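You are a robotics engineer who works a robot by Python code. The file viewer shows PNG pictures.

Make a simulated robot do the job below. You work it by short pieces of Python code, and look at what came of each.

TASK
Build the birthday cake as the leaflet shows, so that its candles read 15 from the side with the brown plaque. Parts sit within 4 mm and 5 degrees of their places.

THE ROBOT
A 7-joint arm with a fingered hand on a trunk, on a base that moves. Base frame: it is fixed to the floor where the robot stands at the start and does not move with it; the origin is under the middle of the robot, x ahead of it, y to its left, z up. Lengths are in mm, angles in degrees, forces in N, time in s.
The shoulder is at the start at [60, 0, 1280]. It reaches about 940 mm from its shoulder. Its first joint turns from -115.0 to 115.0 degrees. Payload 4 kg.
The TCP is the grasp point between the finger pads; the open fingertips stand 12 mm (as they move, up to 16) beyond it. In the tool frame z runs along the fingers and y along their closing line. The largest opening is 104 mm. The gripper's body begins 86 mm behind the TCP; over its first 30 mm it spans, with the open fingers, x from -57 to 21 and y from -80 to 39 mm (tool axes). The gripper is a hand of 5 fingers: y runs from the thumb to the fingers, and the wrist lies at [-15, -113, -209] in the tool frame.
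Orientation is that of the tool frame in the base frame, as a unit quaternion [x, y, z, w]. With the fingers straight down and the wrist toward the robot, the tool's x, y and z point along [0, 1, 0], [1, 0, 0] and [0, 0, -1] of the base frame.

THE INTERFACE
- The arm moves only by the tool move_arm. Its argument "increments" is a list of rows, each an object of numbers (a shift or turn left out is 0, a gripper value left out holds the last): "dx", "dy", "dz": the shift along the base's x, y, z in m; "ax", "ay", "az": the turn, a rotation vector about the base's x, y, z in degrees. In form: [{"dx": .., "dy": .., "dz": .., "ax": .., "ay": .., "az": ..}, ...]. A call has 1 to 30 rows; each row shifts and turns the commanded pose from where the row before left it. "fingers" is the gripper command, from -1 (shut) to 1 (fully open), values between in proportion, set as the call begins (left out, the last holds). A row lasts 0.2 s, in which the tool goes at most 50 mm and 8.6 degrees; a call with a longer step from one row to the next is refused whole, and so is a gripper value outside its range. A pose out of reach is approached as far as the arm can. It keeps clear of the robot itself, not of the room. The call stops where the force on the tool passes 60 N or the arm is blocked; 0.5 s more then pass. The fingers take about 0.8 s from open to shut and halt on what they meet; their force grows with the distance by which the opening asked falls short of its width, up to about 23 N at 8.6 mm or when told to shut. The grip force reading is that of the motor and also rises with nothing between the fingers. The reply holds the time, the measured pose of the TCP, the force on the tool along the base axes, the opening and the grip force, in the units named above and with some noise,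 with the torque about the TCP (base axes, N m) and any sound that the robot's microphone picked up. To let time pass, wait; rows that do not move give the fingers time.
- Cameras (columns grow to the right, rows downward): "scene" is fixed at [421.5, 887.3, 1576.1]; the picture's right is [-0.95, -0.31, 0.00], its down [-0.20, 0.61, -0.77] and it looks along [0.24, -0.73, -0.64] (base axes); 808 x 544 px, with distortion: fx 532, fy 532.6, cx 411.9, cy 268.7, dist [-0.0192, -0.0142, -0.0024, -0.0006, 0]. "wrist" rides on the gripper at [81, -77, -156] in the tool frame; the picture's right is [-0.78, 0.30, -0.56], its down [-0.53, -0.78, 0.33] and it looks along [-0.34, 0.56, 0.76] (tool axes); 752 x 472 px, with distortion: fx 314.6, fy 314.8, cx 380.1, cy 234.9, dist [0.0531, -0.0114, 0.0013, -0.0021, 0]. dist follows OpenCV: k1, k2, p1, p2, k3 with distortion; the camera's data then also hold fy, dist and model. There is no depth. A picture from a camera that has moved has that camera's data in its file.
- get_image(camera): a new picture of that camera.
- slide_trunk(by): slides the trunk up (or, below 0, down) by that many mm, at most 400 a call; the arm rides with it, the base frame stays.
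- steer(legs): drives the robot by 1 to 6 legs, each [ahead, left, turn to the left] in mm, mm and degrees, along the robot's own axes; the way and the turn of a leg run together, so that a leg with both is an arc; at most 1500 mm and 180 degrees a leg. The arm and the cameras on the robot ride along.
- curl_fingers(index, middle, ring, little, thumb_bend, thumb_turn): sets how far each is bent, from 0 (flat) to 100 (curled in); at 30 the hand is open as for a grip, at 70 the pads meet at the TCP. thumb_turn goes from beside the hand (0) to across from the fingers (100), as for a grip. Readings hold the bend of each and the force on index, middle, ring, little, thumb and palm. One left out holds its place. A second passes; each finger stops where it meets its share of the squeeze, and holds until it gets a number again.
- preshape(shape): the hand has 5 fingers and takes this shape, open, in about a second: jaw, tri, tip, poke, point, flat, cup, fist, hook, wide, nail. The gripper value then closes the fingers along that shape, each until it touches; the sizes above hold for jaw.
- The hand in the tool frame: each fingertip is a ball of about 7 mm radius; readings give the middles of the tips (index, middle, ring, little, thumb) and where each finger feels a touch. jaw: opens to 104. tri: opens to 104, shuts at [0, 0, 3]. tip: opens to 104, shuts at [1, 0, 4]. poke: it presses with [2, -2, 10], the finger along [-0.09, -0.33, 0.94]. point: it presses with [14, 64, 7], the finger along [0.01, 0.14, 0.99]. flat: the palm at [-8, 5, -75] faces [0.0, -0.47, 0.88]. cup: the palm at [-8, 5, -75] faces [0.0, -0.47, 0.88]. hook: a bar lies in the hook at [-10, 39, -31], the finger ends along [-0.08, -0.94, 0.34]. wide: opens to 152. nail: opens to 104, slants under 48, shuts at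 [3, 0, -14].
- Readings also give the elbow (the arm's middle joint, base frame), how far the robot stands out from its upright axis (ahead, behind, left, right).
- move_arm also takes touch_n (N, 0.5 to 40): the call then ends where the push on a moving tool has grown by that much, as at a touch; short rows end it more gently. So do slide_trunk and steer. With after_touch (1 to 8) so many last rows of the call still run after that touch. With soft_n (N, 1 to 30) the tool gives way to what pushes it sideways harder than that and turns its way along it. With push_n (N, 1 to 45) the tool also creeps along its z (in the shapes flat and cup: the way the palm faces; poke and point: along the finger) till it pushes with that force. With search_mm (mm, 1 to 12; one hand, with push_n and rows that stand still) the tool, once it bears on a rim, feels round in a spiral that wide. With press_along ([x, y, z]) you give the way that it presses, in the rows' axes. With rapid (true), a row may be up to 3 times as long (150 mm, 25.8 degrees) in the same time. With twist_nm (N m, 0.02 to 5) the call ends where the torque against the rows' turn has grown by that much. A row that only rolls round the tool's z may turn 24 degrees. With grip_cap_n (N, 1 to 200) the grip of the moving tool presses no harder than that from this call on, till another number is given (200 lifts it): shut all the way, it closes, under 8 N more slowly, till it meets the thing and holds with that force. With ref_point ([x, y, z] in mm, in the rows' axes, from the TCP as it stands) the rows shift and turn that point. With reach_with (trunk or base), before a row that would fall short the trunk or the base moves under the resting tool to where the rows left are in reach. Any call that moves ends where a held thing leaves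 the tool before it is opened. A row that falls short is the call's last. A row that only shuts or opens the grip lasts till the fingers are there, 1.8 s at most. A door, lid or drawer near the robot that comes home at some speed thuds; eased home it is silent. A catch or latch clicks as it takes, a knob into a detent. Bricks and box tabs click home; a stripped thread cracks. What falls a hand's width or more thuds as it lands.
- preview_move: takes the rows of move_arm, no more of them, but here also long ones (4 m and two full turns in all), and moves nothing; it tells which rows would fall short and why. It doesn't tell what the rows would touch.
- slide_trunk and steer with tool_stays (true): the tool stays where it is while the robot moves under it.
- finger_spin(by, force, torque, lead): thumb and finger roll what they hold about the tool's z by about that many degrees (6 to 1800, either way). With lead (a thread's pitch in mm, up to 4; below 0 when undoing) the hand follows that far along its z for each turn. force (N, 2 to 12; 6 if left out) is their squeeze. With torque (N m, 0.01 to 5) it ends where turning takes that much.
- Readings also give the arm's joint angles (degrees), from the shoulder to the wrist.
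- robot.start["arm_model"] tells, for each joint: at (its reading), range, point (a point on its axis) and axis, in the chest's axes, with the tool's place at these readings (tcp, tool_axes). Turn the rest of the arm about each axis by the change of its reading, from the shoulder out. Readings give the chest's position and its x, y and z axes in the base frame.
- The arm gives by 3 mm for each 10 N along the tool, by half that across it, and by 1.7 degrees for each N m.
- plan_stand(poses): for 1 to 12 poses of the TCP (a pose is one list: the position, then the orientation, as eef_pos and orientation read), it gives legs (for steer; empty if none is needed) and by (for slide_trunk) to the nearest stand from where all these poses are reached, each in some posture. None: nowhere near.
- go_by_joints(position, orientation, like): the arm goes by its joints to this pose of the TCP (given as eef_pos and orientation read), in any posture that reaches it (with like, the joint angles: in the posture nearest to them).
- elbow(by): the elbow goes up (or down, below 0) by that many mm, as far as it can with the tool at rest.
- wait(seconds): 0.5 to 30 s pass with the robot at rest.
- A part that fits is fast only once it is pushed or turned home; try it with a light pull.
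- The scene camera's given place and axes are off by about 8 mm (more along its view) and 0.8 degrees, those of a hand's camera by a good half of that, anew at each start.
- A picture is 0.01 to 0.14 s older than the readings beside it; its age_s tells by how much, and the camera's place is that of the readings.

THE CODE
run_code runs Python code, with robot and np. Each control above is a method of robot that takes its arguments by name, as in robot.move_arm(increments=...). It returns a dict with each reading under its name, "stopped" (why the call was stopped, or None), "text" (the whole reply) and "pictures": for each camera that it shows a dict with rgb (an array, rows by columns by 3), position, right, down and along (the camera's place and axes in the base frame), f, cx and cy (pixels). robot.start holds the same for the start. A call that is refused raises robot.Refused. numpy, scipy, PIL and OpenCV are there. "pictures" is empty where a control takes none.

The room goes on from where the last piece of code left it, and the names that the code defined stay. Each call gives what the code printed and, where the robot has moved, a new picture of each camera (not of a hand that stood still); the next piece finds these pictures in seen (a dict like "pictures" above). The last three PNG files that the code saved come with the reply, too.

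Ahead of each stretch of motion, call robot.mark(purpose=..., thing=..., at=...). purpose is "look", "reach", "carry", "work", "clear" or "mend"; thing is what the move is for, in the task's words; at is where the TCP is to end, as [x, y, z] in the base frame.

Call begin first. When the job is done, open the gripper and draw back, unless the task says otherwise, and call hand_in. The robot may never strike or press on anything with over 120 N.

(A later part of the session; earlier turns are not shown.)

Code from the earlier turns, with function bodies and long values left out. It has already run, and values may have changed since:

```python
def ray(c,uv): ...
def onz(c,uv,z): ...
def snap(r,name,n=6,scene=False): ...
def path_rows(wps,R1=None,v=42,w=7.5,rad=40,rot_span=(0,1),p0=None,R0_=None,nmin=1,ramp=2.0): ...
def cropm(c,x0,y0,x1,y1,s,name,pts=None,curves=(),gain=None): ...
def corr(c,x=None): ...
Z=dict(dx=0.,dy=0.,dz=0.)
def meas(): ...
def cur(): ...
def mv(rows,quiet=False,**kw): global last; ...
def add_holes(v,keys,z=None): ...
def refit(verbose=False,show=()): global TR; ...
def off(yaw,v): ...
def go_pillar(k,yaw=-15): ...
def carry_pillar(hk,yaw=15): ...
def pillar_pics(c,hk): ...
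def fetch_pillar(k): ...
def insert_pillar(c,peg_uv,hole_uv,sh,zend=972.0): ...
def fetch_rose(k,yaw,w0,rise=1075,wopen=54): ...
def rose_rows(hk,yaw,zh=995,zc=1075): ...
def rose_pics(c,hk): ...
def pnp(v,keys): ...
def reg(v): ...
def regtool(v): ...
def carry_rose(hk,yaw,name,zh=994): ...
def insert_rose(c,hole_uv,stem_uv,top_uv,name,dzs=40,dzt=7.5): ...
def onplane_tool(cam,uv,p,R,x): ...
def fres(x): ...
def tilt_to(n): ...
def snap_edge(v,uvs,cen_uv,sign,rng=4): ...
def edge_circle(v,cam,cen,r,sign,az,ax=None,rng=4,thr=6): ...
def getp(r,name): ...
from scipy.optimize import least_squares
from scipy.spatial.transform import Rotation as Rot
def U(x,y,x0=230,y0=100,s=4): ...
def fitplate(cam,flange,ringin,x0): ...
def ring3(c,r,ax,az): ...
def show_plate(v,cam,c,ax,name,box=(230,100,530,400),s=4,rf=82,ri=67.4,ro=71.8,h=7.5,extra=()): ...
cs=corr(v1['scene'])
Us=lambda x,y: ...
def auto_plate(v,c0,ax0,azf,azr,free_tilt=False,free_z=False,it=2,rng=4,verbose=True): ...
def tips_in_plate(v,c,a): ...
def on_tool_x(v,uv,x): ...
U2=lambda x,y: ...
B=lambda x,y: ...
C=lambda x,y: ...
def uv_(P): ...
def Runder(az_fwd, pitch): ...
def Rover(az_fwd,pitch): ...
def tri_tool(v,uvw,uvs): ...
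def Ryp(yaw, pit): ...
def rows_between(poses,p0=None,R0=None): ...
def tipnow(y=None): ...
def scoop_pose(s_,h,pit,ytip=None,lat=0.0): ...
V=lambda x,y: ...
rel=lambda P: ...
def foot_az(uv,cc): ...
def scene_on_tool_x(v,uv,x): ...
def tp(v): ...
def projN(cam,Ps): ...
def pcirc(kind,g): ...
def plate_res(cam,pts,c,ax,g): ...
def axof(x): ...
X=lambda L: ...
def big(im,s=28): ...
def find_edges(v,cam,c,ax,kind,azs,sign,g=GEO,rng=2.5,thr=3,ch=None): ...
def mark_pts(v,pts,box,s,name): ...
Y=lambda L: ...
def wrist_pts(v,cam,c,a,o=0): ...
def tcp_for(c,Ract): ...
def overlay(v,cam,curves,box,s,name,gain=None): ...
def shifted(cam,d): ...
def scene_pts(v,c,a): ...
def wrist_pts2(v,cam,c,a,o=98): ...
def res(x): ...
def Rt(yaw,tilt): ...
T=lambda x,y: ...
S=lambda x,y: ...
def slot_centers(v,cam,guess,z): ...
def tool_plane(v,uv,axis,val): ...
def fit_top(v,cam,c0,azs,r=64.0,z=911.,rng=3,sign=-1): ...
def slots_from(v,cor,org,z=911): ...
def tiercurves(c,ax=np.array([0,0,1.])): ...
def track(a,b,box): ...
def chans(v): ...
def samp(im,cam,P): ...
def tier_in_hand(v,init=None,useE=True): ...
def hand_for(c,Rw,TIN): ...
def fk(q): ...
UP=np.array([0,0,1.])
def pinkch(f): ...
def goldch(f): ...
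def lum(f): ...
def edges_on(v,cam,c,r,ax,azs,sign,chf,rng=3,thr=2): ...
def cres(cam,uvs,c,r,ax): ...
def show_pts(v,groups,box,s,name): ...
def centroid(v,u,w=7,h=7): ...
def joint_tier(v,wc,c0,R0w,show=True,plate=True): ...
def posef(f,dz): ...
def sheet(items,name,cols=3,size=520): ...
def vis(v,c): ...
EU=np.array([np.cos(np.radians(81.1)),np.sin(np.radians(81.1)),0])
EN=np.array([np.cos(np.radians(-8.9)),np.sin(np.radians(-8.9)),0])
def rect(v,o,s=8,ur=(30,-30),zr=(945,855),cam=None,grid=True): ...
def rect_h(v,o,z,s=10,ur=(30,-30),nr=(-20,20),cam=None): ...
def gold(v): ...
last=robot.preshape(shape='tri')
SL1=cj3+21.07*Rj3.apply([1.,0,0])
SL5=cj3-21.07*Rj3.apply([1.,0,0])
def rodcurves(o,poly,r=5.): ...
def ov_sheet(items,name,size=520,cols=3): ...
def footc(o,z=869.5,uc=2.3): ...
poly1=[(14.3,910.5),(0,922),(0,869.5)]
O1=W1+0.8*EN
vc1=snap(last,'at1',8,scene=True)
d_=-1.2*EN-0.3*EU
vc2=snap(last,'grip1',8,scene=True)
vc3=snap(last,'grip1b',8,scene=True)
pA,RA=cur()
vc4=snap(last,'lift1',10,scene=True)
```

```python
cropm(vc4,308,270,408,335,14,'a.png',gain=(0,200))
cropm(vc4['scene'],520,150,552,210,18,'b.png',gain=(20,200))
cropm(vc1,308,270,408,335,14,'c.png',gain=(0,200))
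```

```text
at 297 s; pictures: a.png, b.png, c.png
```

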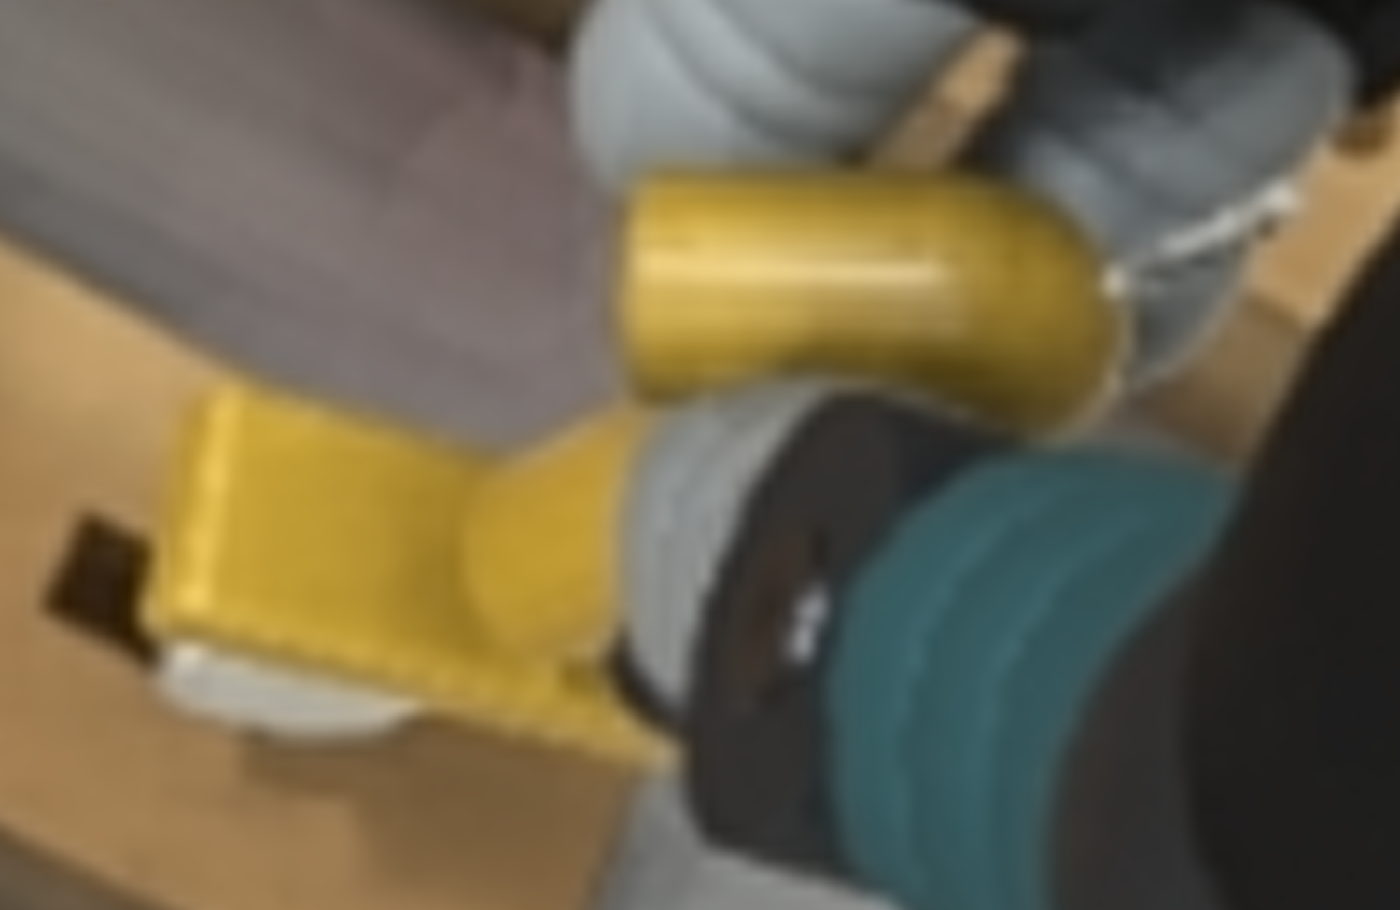

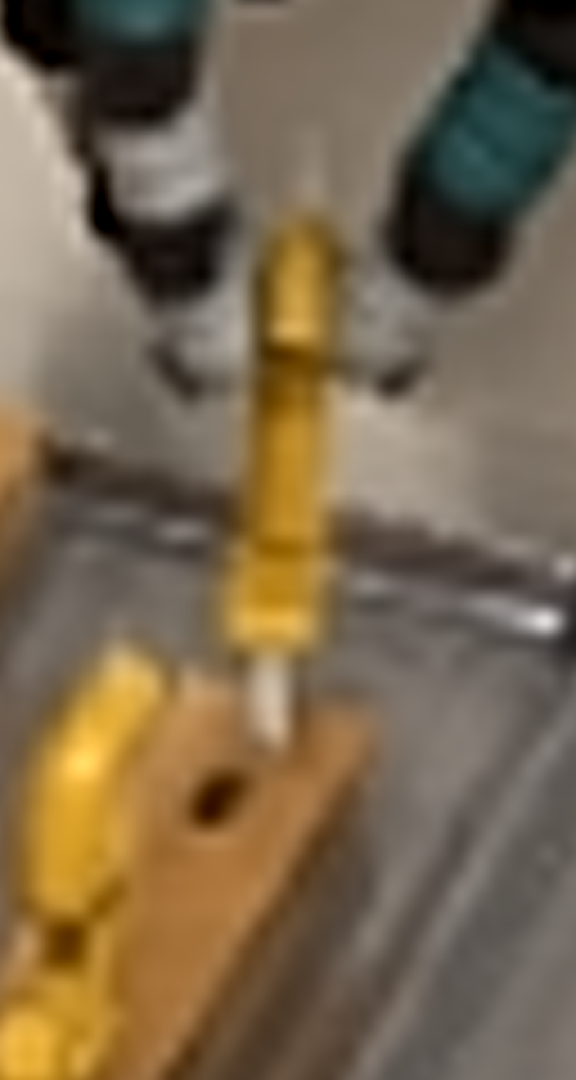

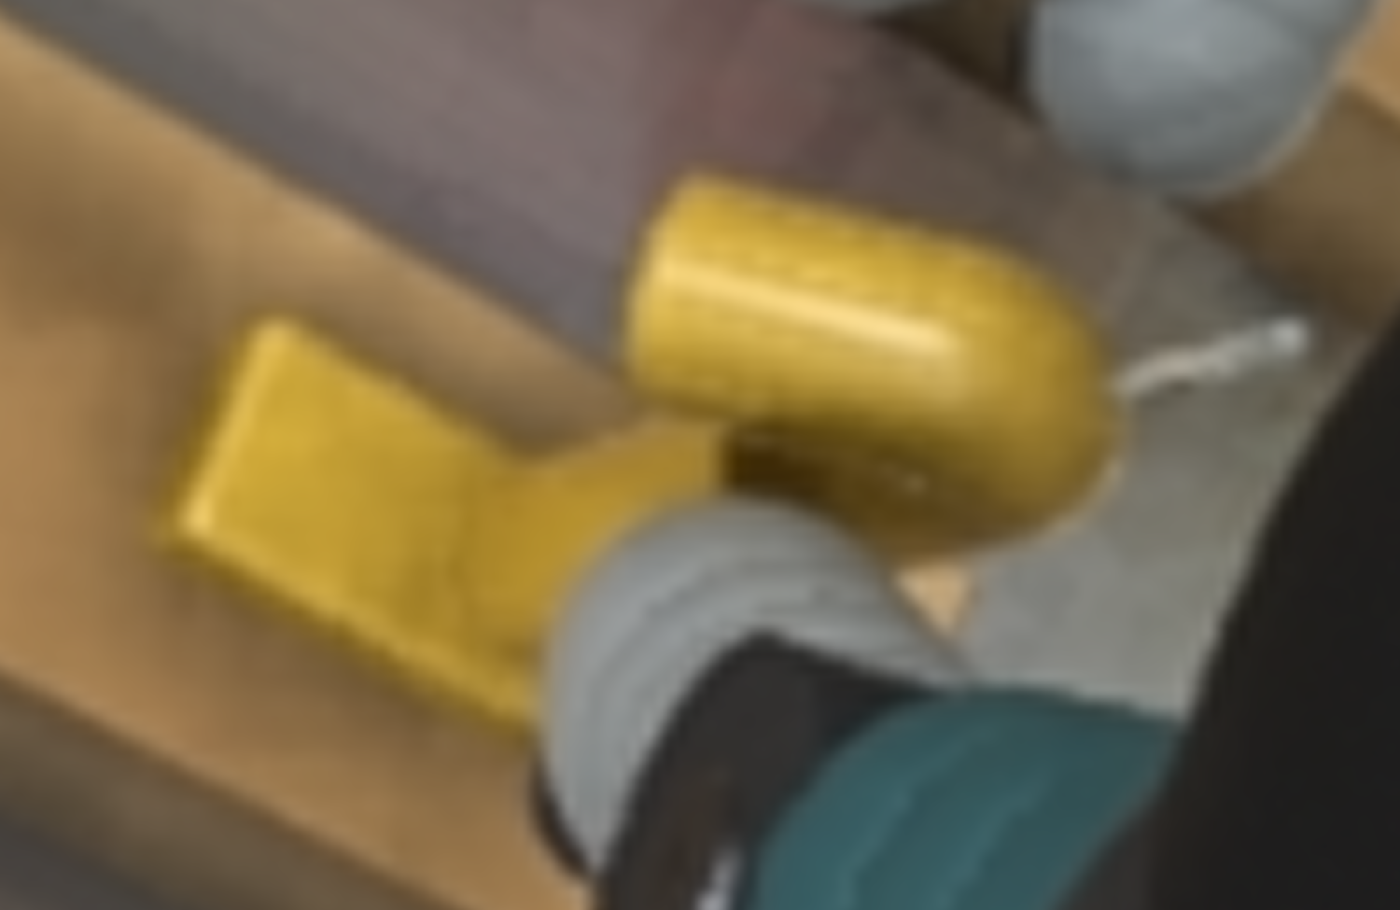

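```python
def on_plane(cam,uv,o,nrm):
    d=np.array(ray(cam,np.array(uv,float))).ravel(); c=np.array(cam['position']); return c+d*((o-c)@nrm)/(d@nrm)
cw1=corr(vc1); org=(308,270,14)
ZB=864.3
f1=onz(cw1,np.array(U(275,322,*org)),ZB+5); f2=onz(cw1,np.array(U(192,525,*org)),ZB+5)
FB=(f1+f2)/2-14.6*EU; FB[2]=ZB; print('foot centre',FB,'width',np.linalg.norm(f1-f2), (FB-O1)@EU,(FB-O1)@EN)
RCAND=Rot.from_euler('z',81.1,degrees=True)   # candle frame: x = u, y = -n, z up
loc=lambda P_: RCAND.inv().apply(P_-FB)
wt=on_plane(cw1,U(1290,338,*org),FB,EN); wb=on_plane(cw1,U(1120,390,*org),FB,EN)
e1_=on_plane(cw1,U(690,180,*org),FB+4.6*EN,EN); e2_=on_plane(cw1,U(640,385,*org),FB-4.6*EN,EN)
for n,P_ in (('f1',f1),('f2',f2),('wt',wt),('wb',wb),('e1',e1_),('e2',e2_)): print(n,loc(P_))
```

```text
foot centre [ 500.94 -275.89  864.3 ] width 10.801782083464825 0.7125345997184594 -0.7410819961773103
f1 [14.81 -5.4   5.  ]
f2 [14.39  5.4   5.  ]
wt [-1.62  0.   70.31]
wb [-1.69 -0.   58.69]
e1 [13.61 -4.6  44.8 ]
e2 [12.38  4.6  45.08]
at 297 s; pictures: none, as the robot has not moved
```

```python
def cand_fit(v,wpts,spts,c0,Rw0,prior_tilt=8.,sig_cam=1.2,extra=None,quiet=False):
    cw=corr(v); sc=corr(v['scene'])
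    def res(x):
        Rw=Rot.from_rotvec(np.radians(x[3:6]))*Rw0; c=c0+x[:3]; cam=shifted(cw,x[6:9]); o=[]
        for m,uv,sg in wpts: o.append((projN(cam,[c+Rw.apply(m)])[0]-uv)/sg)
        for m,uv,sg in spts: o.append((projN(sc,[c+Rw.apply(m)])[0]-uv)/sg)
        o.append(x[3:5]/prior_tilt); o.append(x[6:9]/sig_cam)
        if extra: o.append(extra(cam,x))
        return np.concatenate(o)
    s=least_squares(res,np.zeros(9)); x=s.x; Rw=Rot.from_rotvec(np.radians(x[3:6]))*Rw0; c=c0+x[:3]
    cov=np.sqrt(np.diag(np.linalg.inv(s.jac.T@s.jac)))
    ex=Rw.apply([1.,0,0])
    if not quiet: print('foot',c,'axis',Rw.apply(UP)[:2]*57.3,'az %.1f'%np.degrees(np.arctan2(ex[1],ex[0])),'cam',x[6:9],'sd',np.round(cov[:6],2)); print('  res',np.round(s.fun,1))
    return c,Rw,x[6:9]
M1=dict(f1=[14.6,-5.4,5],f2=[14.6,5.4,5],f3=[-14.6,5.4,5],wt=[-2.3,0,73.],e1=[13.3,-4.7,46.8],e2=[11.6,4.9,45.6],ec=[12,0,46.2],ff=[15,0,2.8])
def WP(d,org,M,sg=.4): return [(M[k],np.array(U(*uv,*org)),sg if k[0]!='e' else 2*sg) for k,uv in d.items()]
cropm(vc1['scene'],520,160,552,220,18,'a.png',gain=(20,200))
_=cand_fit(vc1,WP(dict(f1=(275,322),f2=(192,525),wt=(1290,338),e1=(690,180),e2=(640,385)),org,M1),[],FB,RCAND,prior_tilt=1.,sig_cam=.01,extra=lambda cam,x:np.array([x[2]/.2]))
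cF,RF,shF=cand_fit(vc4,WP(dict(f1=(228,385),f2=(190,603),f3=(665,748),wt=(1280,200),e1=(640,180),e2=(640,395)),org,M1),WP(dict(wt=(315,130),ec=(298,345),ff=(273,635)),(520,150,18),M1,.4),FB+[0,0,32],RCAND)
p,R=tp(vc4); CIN=(R.inv().apply(cF-p-shF),R.inv()*RF); print(CIN[0])
# tab tip from both pictures
print('tab tip (scene ray on candle axis)',RF.inv().apply(on_plane(corr(vc4['scene']),U(277,748,520,150,18),cF,RF.apply([1.,0,0]))-cF))
for uv in ((160,680),(215,722),(310,740),(380,730),(420,712)):
    print(uv,RF.inv().apply(on_plane(shifted(corr(vc4),shF),U(*uv,*org),cF+RF.apply([0,2,0]),RF.apply([0,1.,0]))-cF))
```

```text
foot [ 501.08 -276.2   864.26] axis [-0.79  1.98] az 80.8 cam [ 0. -0.  0.] sd [0.48 0.25 0.2  0.28 0.4  1.54]
  res [ 0.7  0.3 -1.  -0.4  1.1 -0.3 -0.2 -0.6 -1.4  1.3 -2.  -0.8  0.  -0.   0.  -0.2]
foot [ 499.23 -280.45  891.81] axis [4.71 1.01] az 91.9 cam [-1.19 -2.45  3.99] sd [0.59 1.37 1.07 0.39 0.3  0.63]
  res [-1.2  0.7 -2.7 -0.9  3.8  0.4  0.7  0.6  0.8 -1.3 -0.5 -0.2 -0.  -0.5 -0.6  1.1 -1.   2.9 -0.1  0.6 -1.  -2.   3.3]
[-5.87  0.38 57.76]
tab tip (scene ray on candle axis) [ -0.     1.26 -20.73]
(160, 680) [  5.53   2.   -18.61]
(215, 722) [  0.19   2.   -23.  ]
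(310, 740) [ -4.93   2.   -21.44]
(380, 730) [ -6.76   2.   -16.39]
(420, 712) [ -6.78   2.   -11.58]
at 297 s; pictures: a.png
```

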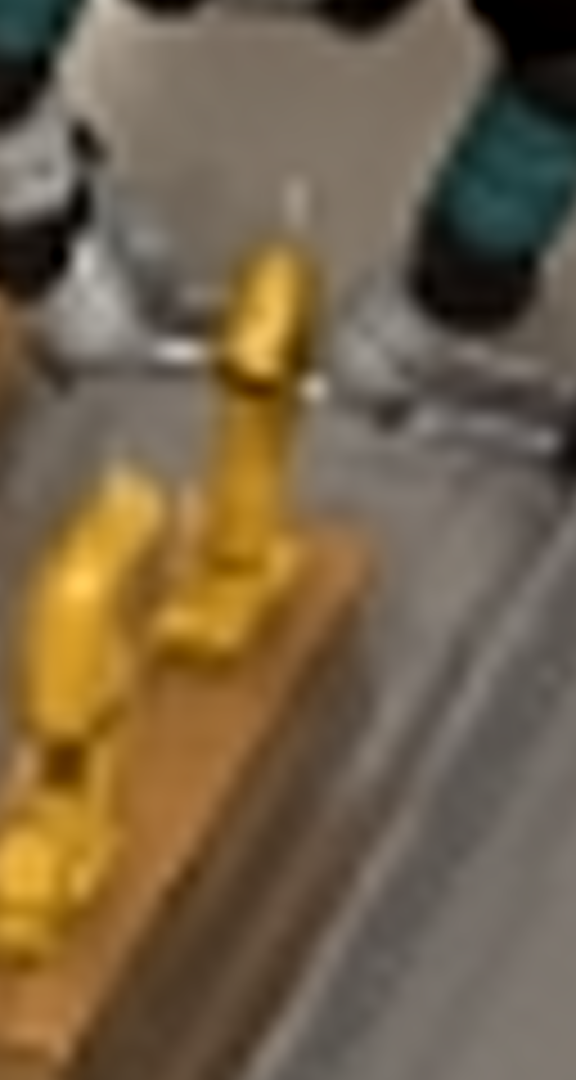

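```python
c1_,R1_,_=cand_fit(vc1,WP(dict(f1=(275,322),f2=(192,525),wt=(1290,338),e1=(690,180),e2=(640,385)),org,M1),[],FB,RCAND,prior_tilt=1.,sig_cam=.01,extra=lambda cam,x:np.array([x[2]/.2]),quiet=True)
sc_=corr(vc1['scene'])
for k,uv in dict(wt=(296,182),ec=(257,378),ff=(200,645)).items(): print(k,np.array(U(*uv,520,160,18))-projN(sc_,[c1_+R1_.apply(M1[k])])[0])
def line_res(cam,c,Rw,m0,m1,uv):
    a,b=projN(cam,[c+Rw.apply(m0),c+Rw.apply(m1)]); t=(b-a)/np.linalg.norm(b-a); return (uv-a)[0]*t[1]-(uv-a)[1]*t[0]
c0_=c1_+[0,0,31.6]
def ex4(cam,x):
    Rw=Rot.from_rotvec(np.radians(x[3:6]))*RCAND; c=c0_+x[:3]
    return np.array([x[2]/.6,line_res(cam,c,Rw,M1['f2'],M1['f3'],np.array(U(640,738,*org)))/.3,line_res(cam,c,Rw,M1['f1'],[-14.6,-5.4,5],np.array(U(470,460,*org)))/.4])
cF,RF,shF=cand_fit(vc4,WP(dict(f1=(228,390),f2=(192,603),wt=(1280,200),e1=(640,180),e2=(640,395)),org,M1),WP(dict(wt=(315,130),ec=(298,345),ff=(273,635)),(520,150,18),M1,.7),c0_,RCAND,sig_cam=.6,extra=ex4)
p,R=tp(vc4); CIN=(R.inv().apply(cF-p-shF),R.inv()*RF); print(CIN[0])
print('tab tip (scene ray on candle axis)',RF.inv().apply(on_plane(corr(vc4['scene']),U(277,748,520,150,18),cF,RF.apply([1.,0,0]))-cF))
for uv in ((160,680),(215,722),(310,740),(380,730),(420,712)):
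    print(uv,RF.inv().apply(on_plane(shifted(corr(vc4),shF),U(*uv,*org),cF+RF.apply([0,2,0]),RF.apply([0,1.,0]))-cF))
```

```text
wt [-1.33  1.41]
ec [ 0.11 -0.13]
ff [ 0.09 -0.89]
foot [ 498.77 -276.47  895.7 ] axis [3.47 3.68] az 92.0 cam [ 0.19 -0.13  0.39] sd [0.56 0.69 0.55 0.36 0.24 0.6 ]
  res [ 1.3  0.1 -1.1  0.8  0.8  0.1 -0.2 -1.6 -1.6  0.5  1.  -0.2 -0.   0.7 -0.3  1.3 -0.4  0.5  0.3 -0.2  0.6 -0.3 -0.6  0.3]
[-4.54 -1.73 50.26]
tab tip (scene ray on candle axis) [ -0.     1.28 -22.88]
(160, 680) [  7.24   2.   -19.26]
(215, 722) [  2.16   2.   -24.05]
(310, 740) [ -2.84   2.   -22.65]
(380, 730) [ -4.73   2.   -17.48]
(420, 712) [ -4.84   2.   -12.5 ]
at 297 s; pictures: none, as the robot has not moved
```

```python
RSL=Rot.from_euler('z',80.8,degrees=True)
ph,Rh=hand_for(SL1+[0,0,31],RSL,CIN); ph=ph-np.array([.3,1.0,0]); print(ph)
pA,RA=cur()
rowsC=path_rows([pA+[0,8,105],[pA[0]+70,pA[1]+260,ph[2]-10],[ph[0]-22,ph[1]-120,ph[2]+14],ph],Rh,v=46,rad=60,rot_span=(.1,.85),ramp=3); print(len(rowsC))
t=robot.preview_move(increments=rowsC)['text']; print(t)
P_=pA.copy()
for r_ in rowsC:
    P_=P_+1e3*np.array([r_['dx'],r_['dy'],r_['dz']]); print(np.round(P_),end=' ')
if 'every row is in reach' in t:
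    robot.mark(purpose='carry',thing='candle 1',at=[float(x) for x in ph])
    mv(rowsC); print(last['fingertips'])
    vc5=snap(last,'hover1',12,scene=True)
    cropm(vc5,295,265,405,350,13,'a.png')
    u=projN(cs,[SL1+[0,0,45]])[0]; print(u)
    cropm(vc5['scene'],300,225,360,315,12,'b.png')
```

```text
[ 690.58  441.96 1171.57]
22
every row is in reach
fingertips at the last pose, as now bent (base frame): [[702.0, 450.0, 1167.0], [697.0, 432.0, 1167.0], [674.0, 418.0, 1235.0], [669.0, 407.0, 1239.0], [682.0, 446.0, 1168.0]]
[ 501. -271.  958.] [ 501. -269.  982.] [ 502. -265. 1019.] [ 507. -242. 1056.] [ 517. -206. 1078.] [ 528. -167. 1095.] [ 539. -127. 1112.] [ 550.  -88. 1129.] [ 561.  -49. 1145.] [ 572.   -8. 1157.] [ 584.   33. 1165.] [ 597.   75. 1168.] [ 609.  117. 1171.] [ 621.  160. 1174.] [ 633.  202. 1177.] [ 646.  244. 1180.] [ 658.  286. 1183.] [ 669.  329. 1183.] [ 678.  372. 1180.] [ 684.  408. 1176.] [ 689.  432. 1173.] [ 691.  442. 1172.] t 302.6 stop None p [ 691.2  442.1 1170.7] cmd [ 690.58  441.96 1171.57] yaw -19.8 z [3.9 2.8] F [0.4, -0.4, -0.1] T [-0.02, 0.0, 0.01] w 1.4 g 7.4 ff [5.1, 2.9, 0.0, 0.1, 7.9, 0.1] q [-18.  35.  37.  79. -63.  65.  93.]
   | touch: [[8.2, 1.2, 3.5], [-5.8, 4.1, 3.0], -, -, [0.6, -6.1, 1.0]]
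[[8.6, 7.3, 4.9], [-8.4, 8.1, 3.4], [-24.1, -5.8, -65.3], [-37.0, -4.7, -70.8], [0.4, -10.7, 3.4]]
[327.15 276.47]
at 303 s; pictures: scene, wrist, a.png, b.png
```

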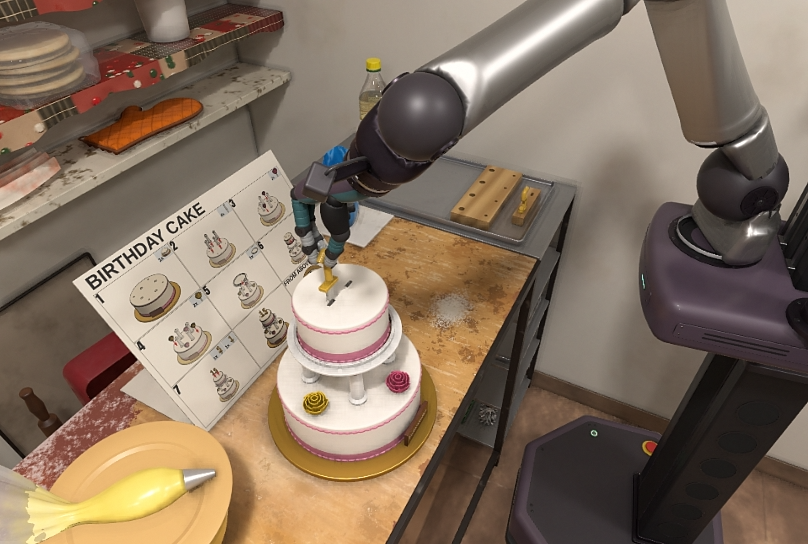

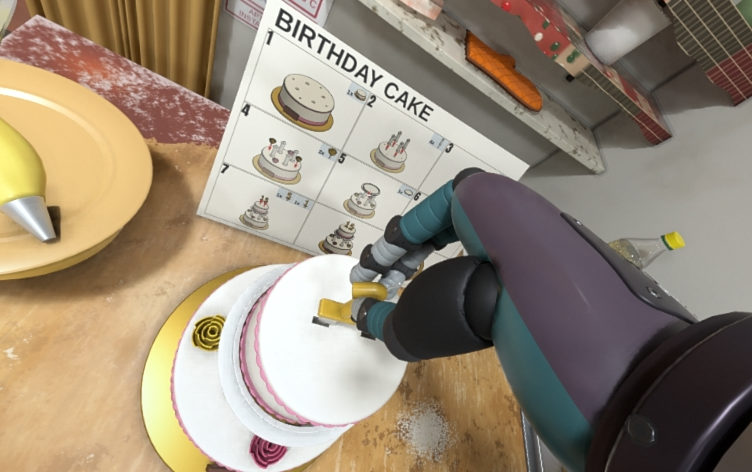

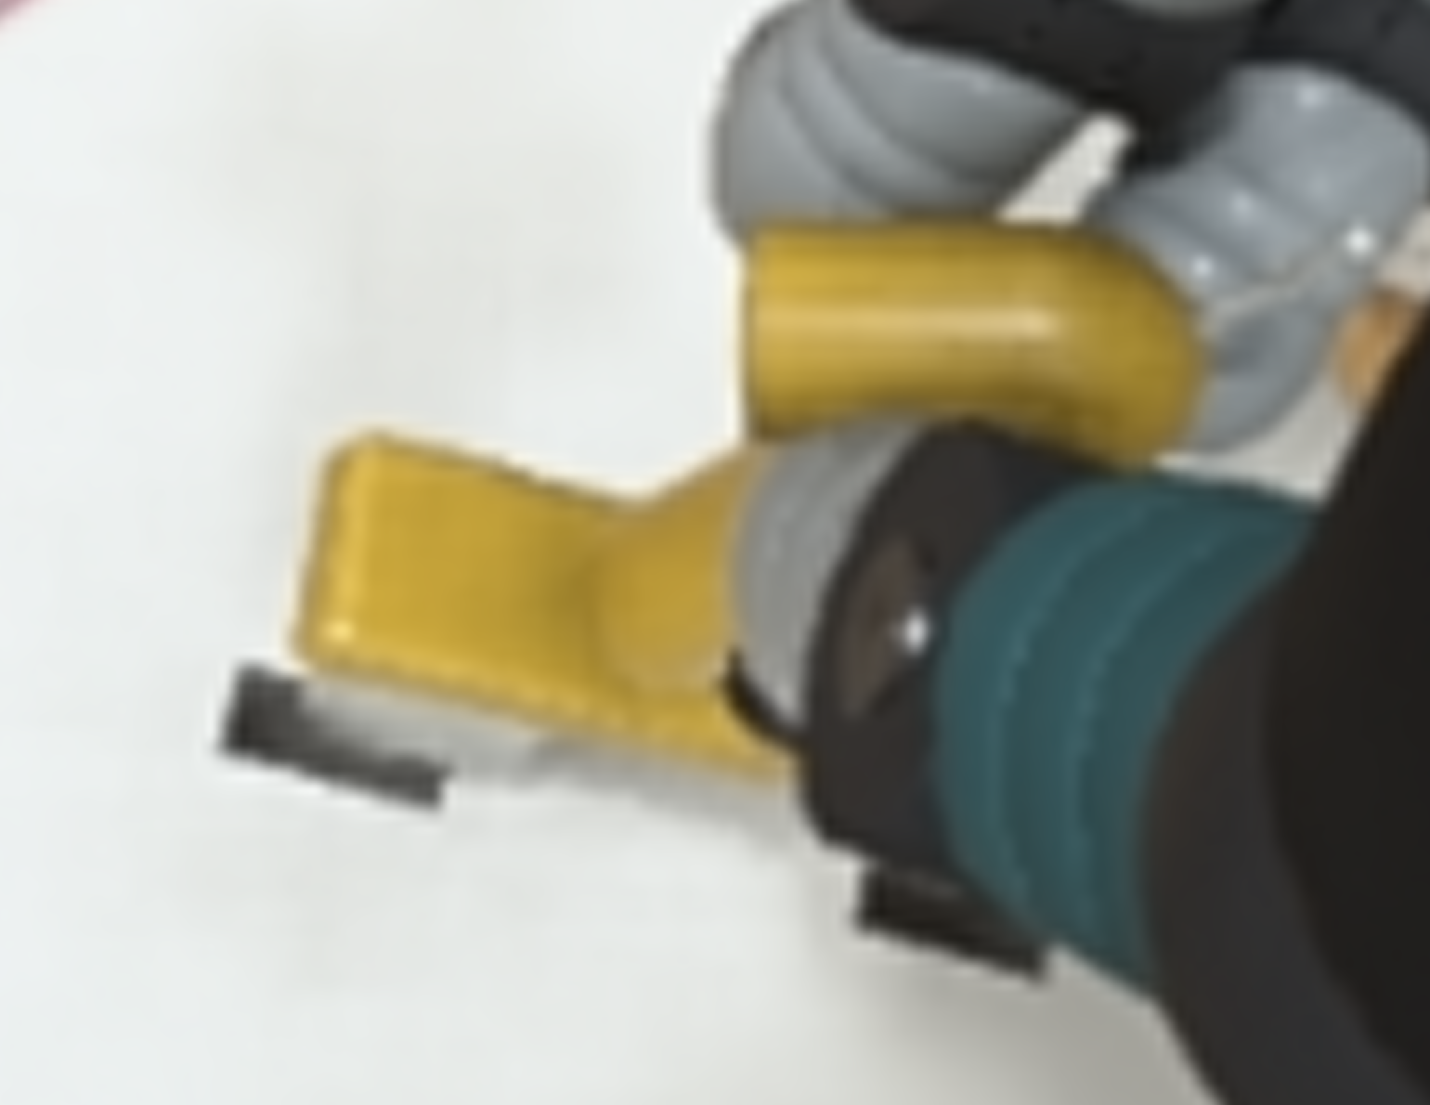

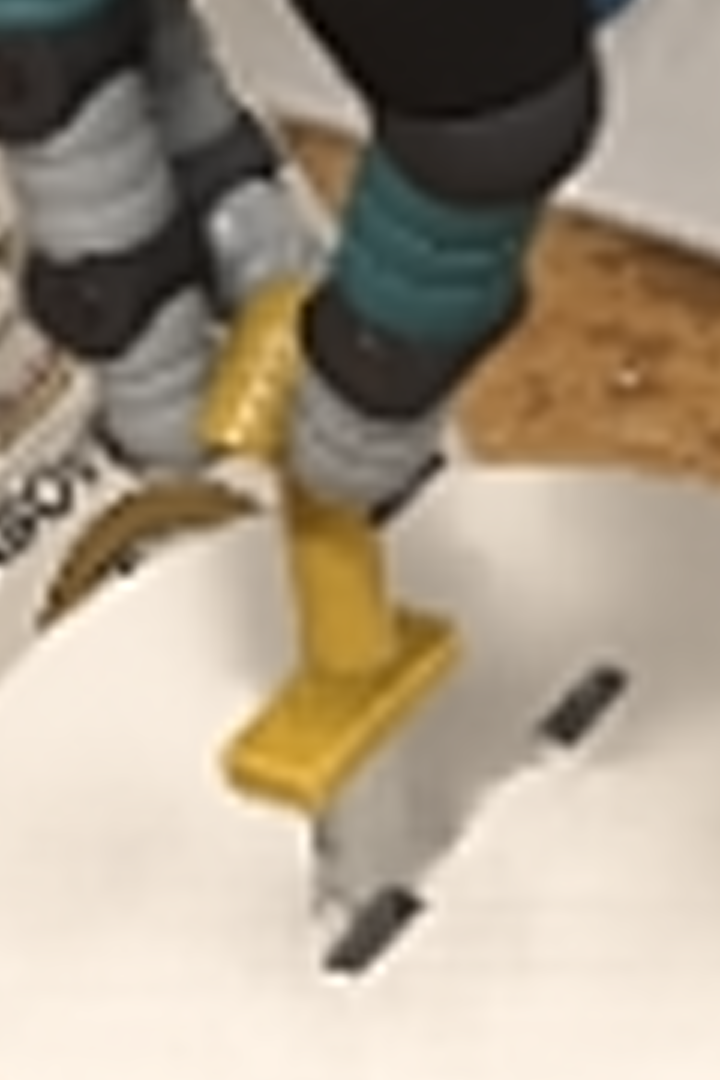

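```python
orgw=(295,265,13); orgs=(300,225,12)
def slot_pt(c,a,b): return c+RSL.apply([7*a,-2.65*b,0])     # b=+1: +n side
sl_obs=[(slot_pt(SL1,1,1),(243,663)),(slot_pt(SL1,1,-1),(218,748)),(slot_pt(SL1,-1,-1),(437,810)),(slot_pt(SL5,1,-1),(855,928)),(slot_pt(SL5,-1,-1),(1043,980))]
sc_=corr(vc5['scene']); print('scene slots',np.array(U(372,930,*orgs))-projN(sc_,[SL1])[0],np.array(U(583,705,*orgs))-projN(sc_,[SL5])[0])
p,R=tp(vc5); c0_=p+R.apply(CIN[0]); Rw0_=R*CIN[1]; print('predicted',c0_)
M1.update(g1=[14.6,-5.6,4.6],g2=[14.6,5.6,4.6],g3=[-14.6,5.6,4.6])
def ex5(cam,x):
    Rw=Rot.from_rotvec(np.radians(x[3:6]))*Rw0_; c=c0_+x[:3]
    o=[(x[2]-x[8])/.8,line_res(cam,c,Rw,M1['f2'],M1['f3'],np.array(U(740,745,*orgw)))/.3,line_res(cam,c,Rw,M1['f1'],[-14.6,-5.4,5],np.array(U(600,500,*orgw)))/.4]
    for P_,uv in sl_obs: o+=list((projN(cam,[P_])[0]-U(*uv,*orgw))/.3)
    return np.array(o)
cH,RH,shH=cand_fit(vc5,WP(dict(f1=(372,445),f2=(340,628),wt=(1358,240),e1=(758,228),e2=(765,435)),orgw,M1),WP(dict(g1=(228,757),g2=(312,785),g3=(456,635)),orgs,M1,.35),c0_,Rw0_,sig_cam=1.5,extra=ex5)
tip=cH+RH.apply([0,0,-22]); print('tip',tip,'offset u,n',(tip-SL1)@EU,(tip-SL1)@EN,'foot',(cH-SL1)@EU,(cH-SL1)@EN)
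def tabc(c,Rw):
    k=[[6,2,0],[6,2,-16],[4,2,-20],[0,2,-22.5],[-4,2,-20],[-6,2,-16],[-6,2,0]]
    return c+Rw.apply(np.concatenate([np.linspace(k[i],k[i+1],4) for i in range(6)]))
overlay(vc5,shifted(corr(vc5),shH),[tabc(cH,RH),np.array([P_ for P_,_ in sl_obs])],(305,290,365,335),22,'a.png',gain=(90,255))
overlay(vc5['scene'],sc_,[tabc(cH,RH)],(312,270,345,312),24,'b.png',gain=(90,255))
```

```text
scene slots [-0.11 -0.2 ] [ 0.07 -0.06]
predicted [ 691.66  439.56 1118.88]
foot [ 691.69  439.89 1118.84] axis [ 0.62 -0.69] az 82.3 cam [0.12 0.06 0.7 ] sd [0.22 0.37 0.57 0.31 0.22 0.56]
  res [ 0.7 -1.7 -1.   1.9  1.   0.1 -0.1 -1.  -1.6  0.2 -1.   0.6  0.4  1.3  1.6 -1.7  0.1  0.1  0.1  0.   0.5 -0.9 -0.5 -0.1 -0.7  0.   0.1  1.2  0.5  0.5 -0.6 -0.8  0.7 -0.5]
tip [ 691.46  440.15 1096.84] offset u,n -1.534657145541298 0.6118371713456111 foot -1.7601037749419994 0.8865497387692758
at 303 s; pictures: a.png, b.png
```

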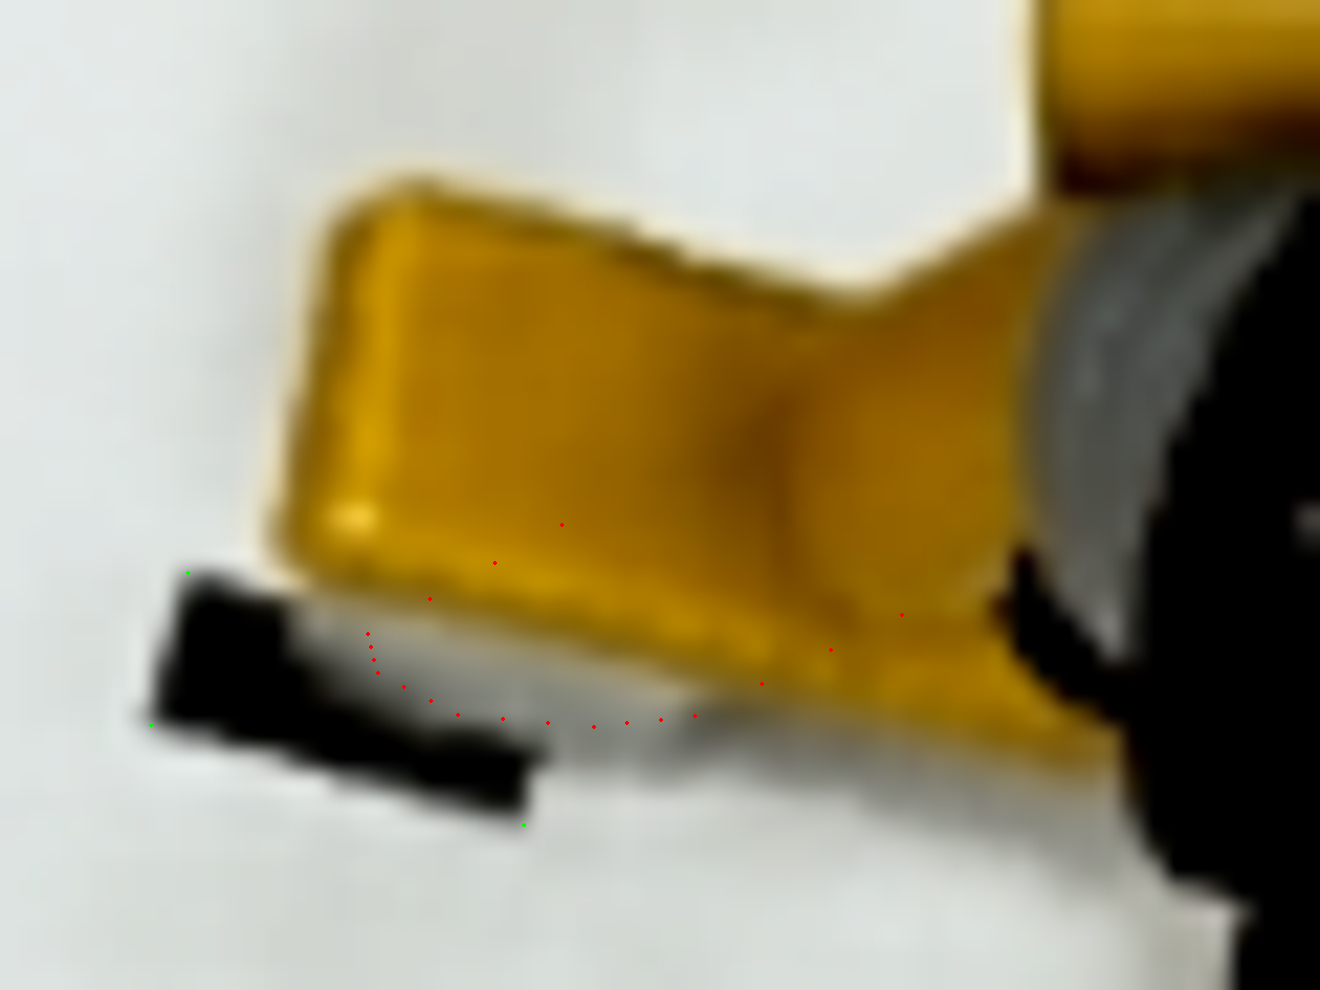

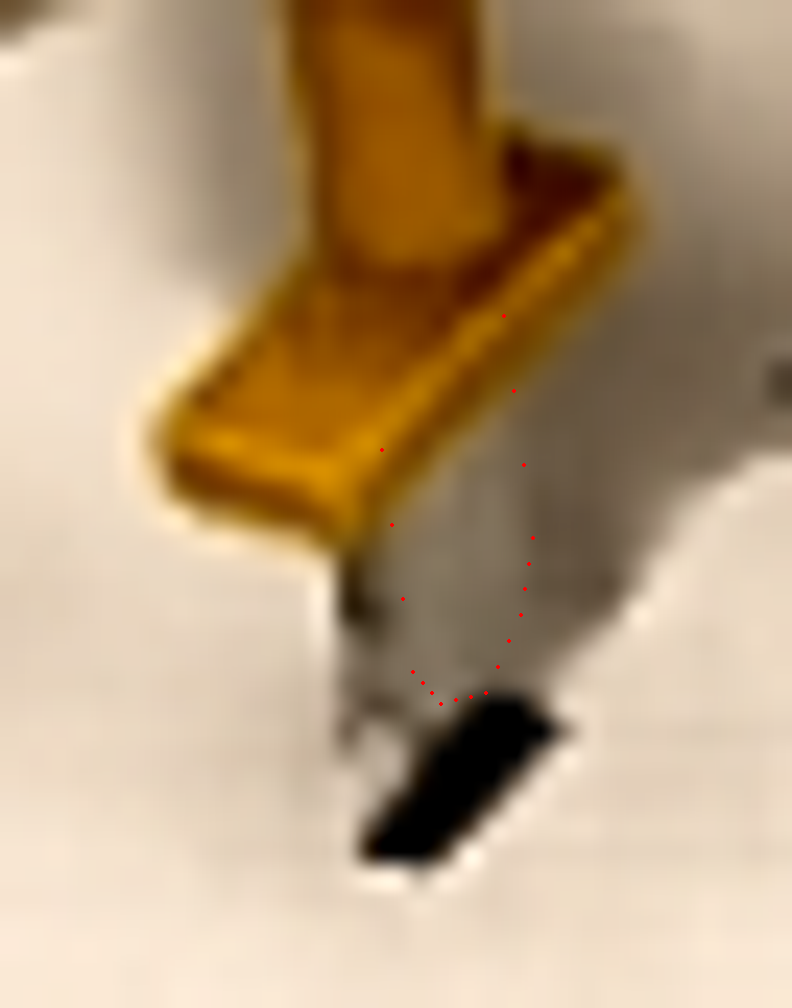

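```python
pA,RA=cur(); piv=tip.copy()
dR=Rot.from_euler('z',-1.2,degrees=True)*Rot.from_rotvec(.6*Rot.align_vectors([UP],[RH.apply(UP)])[0].as_rotvec())
sh=0.9*EU-0.3*EN
def posef(f,dz):
    d_=Rot.from_rotvec(dR.as_rotvec()*f); return (piv+d_.apply(pA-piv)+f*sh+[0,0,-dz], d_*RA)
ps_=[posef(.7,1.5),posef(1,3.5)]+[posef(1,z) for z in (5.5,7.5,10,13,16.5,20,23.5,26.5,28.5,30,31.5)]
robot.mark(purpose='carry',thing='candle 1',at=[float(x) for x in posef(1,28.7)[0]])
mv(rows_between(ps_),touch_n=3); print(last['fingertips'],'went',pA[2]-meas()[0][2])
vc6=snap(last,'in1',10,scene=True)
cropm(vc6,295,265,405,350,13,'a.png'); cropm(vc6['scene'],300,235,360,325,12,'b.png')
```

```text
t 304.6 stop stopped in row 7: the force on the tool changed by as much as was asked; the commanded pose now lies on the row's line, as far along as the tool got p [ 690.3  444.9 1160.3] cmd [ 689.99  443.46 1160.3 ] yaw -21.1 z [4.  2.3] F [-0.1, 0.5, -0.8] T [0.02, -0.02, -0.01] w 2.7 g 8.1 ff [4.2, 2.9, 0.0, 0.1, 7.8, 0.0] q [-19.  36.  36.  78. -64.  66.  94.]
   | touch: [[8.7, 0.8, 1.3], [-5.6, 3.7, 2.6], -, -, [0.8, -4.8, 0.6]]
   | stopped in row 7: the force on the tool changed by as much as was asked; the commanded pose now lies on the row's line, as far along as the tool got
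[[9.6, 4.7, 3.8], [-8.4, 8.1, 3.4], [-24.1, -5.8, -65.3], [-37.0, -4.7, -70.8], [-0.1, -8.4, 2.0]] went 11.267260425425548
at 305 s; pictures: scene, wrist, a.png, b.png
```

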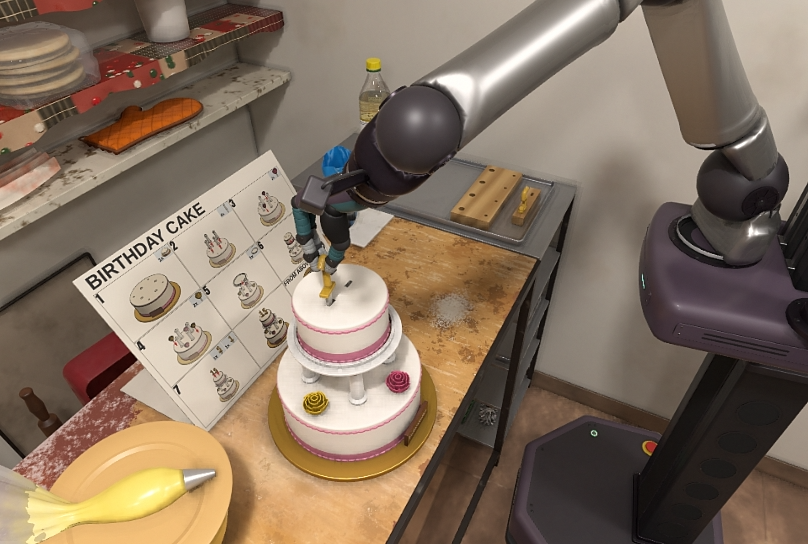

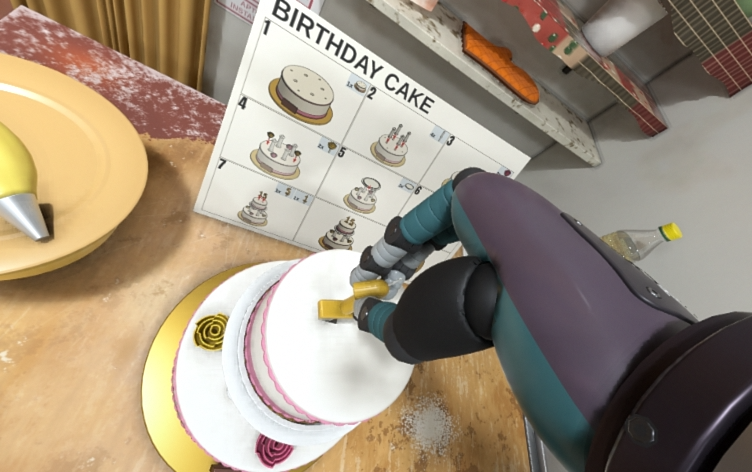

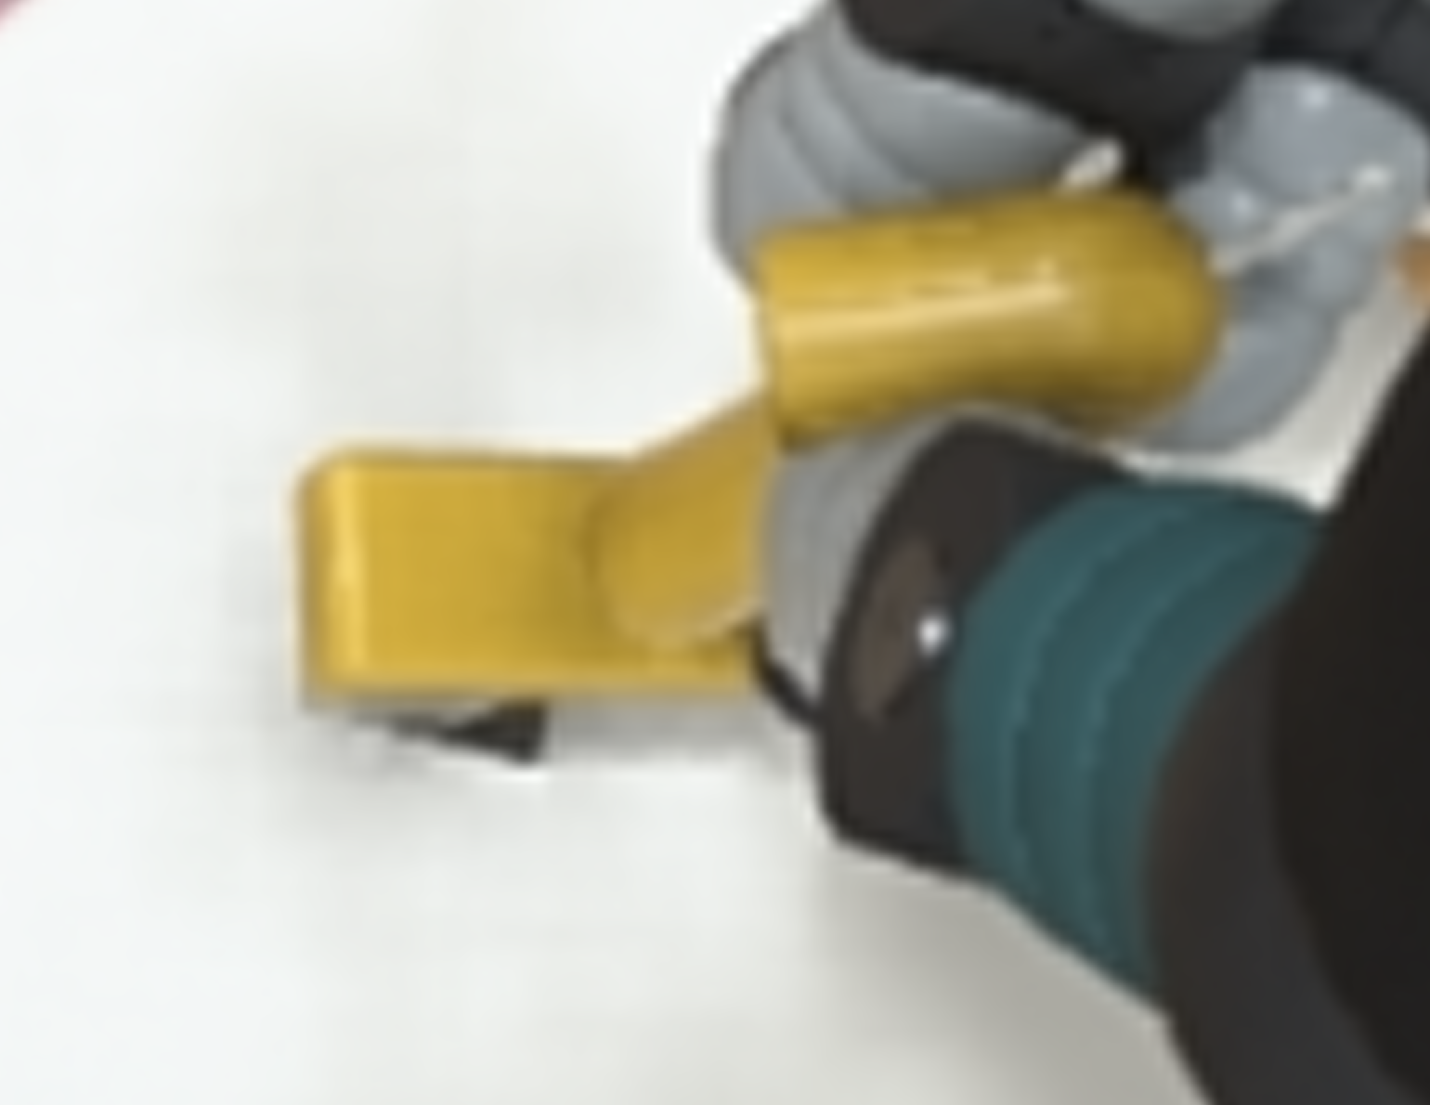

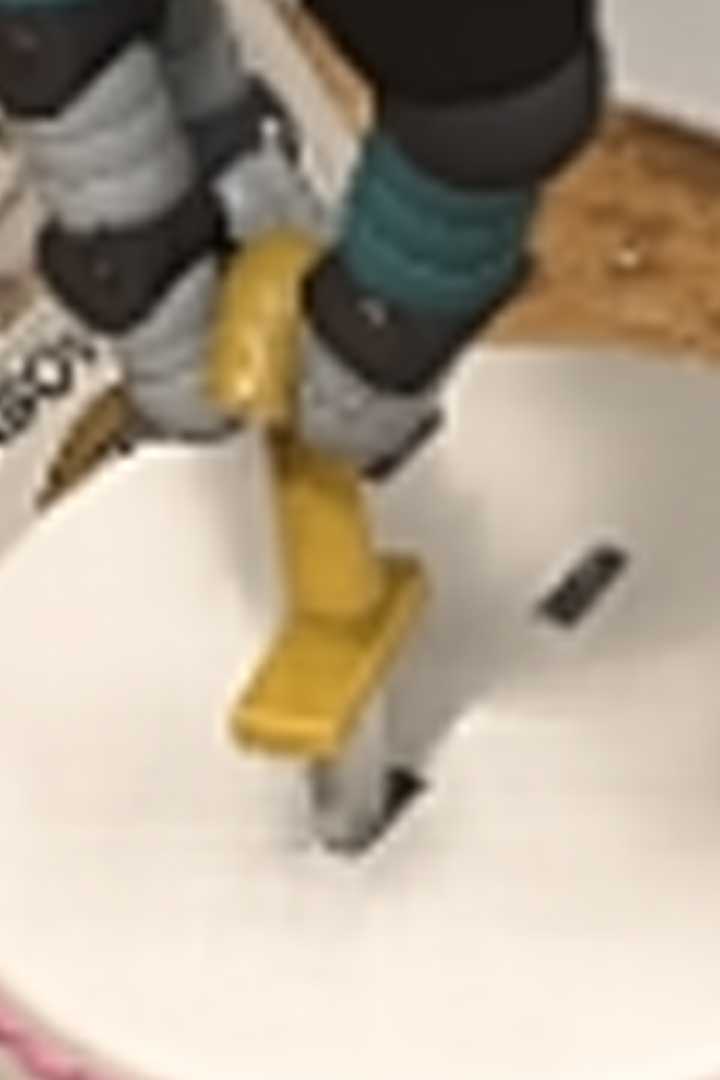

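```python
orgs=(300,235,12)
sl_obs=[(slot_pt(SL1,-1,-1),(537,765))]
sc_=corr(vc6['scene']); print('scene slot',np.array(U(583,587,*orgs))-projN(sc_,[SL5])[0])
p,R=tp(vc6); c0_=p+R.apply(CIN[0]); Rw0_=Rot.from_euler('z',12,degrees=True)*R*CIN[1]; print('predicted',c0_,p)
def ex6(cam,x):
    Rw=Rot.from_rotvec(np.radians(x[3:6]))*Rw0_; c=c0_+x[:3]
    o=[(x[2]-x[8])/2.,line_res(cam,c,Rw,M1['f2'],M1['f3'],np.array(U(700,678,*orgw)))/.3,line_res(cam,c,Rw,M1['f1'],[-14.6,-5.4,5],np.array(U(600,468,*orgw)))/.4]
    for P_,uv in sl_obs: o+=list((projN(cam,[P_])[0]-U(*uv,*orgw))/.3)
    return np.array(o)
cH,RH,shH=cand_fit(vc6,WP(dict(f1=(348,462),f2=(350,668),wt=(1375,180),e1=(760,243),e2=(788,445)),orgw,M1),WP(dict(g1=(238,715),g2=(330,733),g3=(420,568),wt=(272,130)),orgs,M1,.35),c0_,Rw0_,sig_cam=1.,extra=ex6)
tip=cH+RH.apply([0,0,-22]); print('tip',tip,'offset u,n',(tip-SL1)@EU,(tip-SL1)@EN,'foot',(cH-SL1)@EU,(cH-SL1)@EN)
sl4=np.array([slot_pt(SL1,a,b) for a in(1,-1) for b in (1,-1)])
overlay(vc6,shifted(corr(vc6),shH),[tabc(cH,RH),sl4],(305,290,365,335),22,'a.png',gain=(90,255))
overlay(vc6['scene'],sc_,[tabc(cH,RH),sl4],(312,275,345,315),26,'b.png',gain=(90,255))
```

```text
scene slot [0.07 0.11]
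predicted [ 692.57  441.48 1110.22] [ 692.38  443.07 1160.69]
foot [ 692.44  442.77 1110.95] axis [ 0.65 -0.64] az 94.1 cam [-1.48  0.32 -0.15] sd [0.3  0.46 0.64 0.35 0.23 0.59]
  res [ 0.3 -0.7  0.6  0.4  0.5  0.4 -1.7 -0.8 -1.   1.1 -0.9  2.2  0.9  2.   2.7 -0.7 -0.6 -2.7  0.1  0.1 -1.5  0.3 -0.1  0.4 -1.2 -0.  -0.1  1.3]
tip [ 692.19  443.02 1088.95] offset u,n 1.411751428218713 0.8960180893069467 foot 1.207447581886777 1.1812682376840196
at 305 s; pictures: a.png, b.png
```

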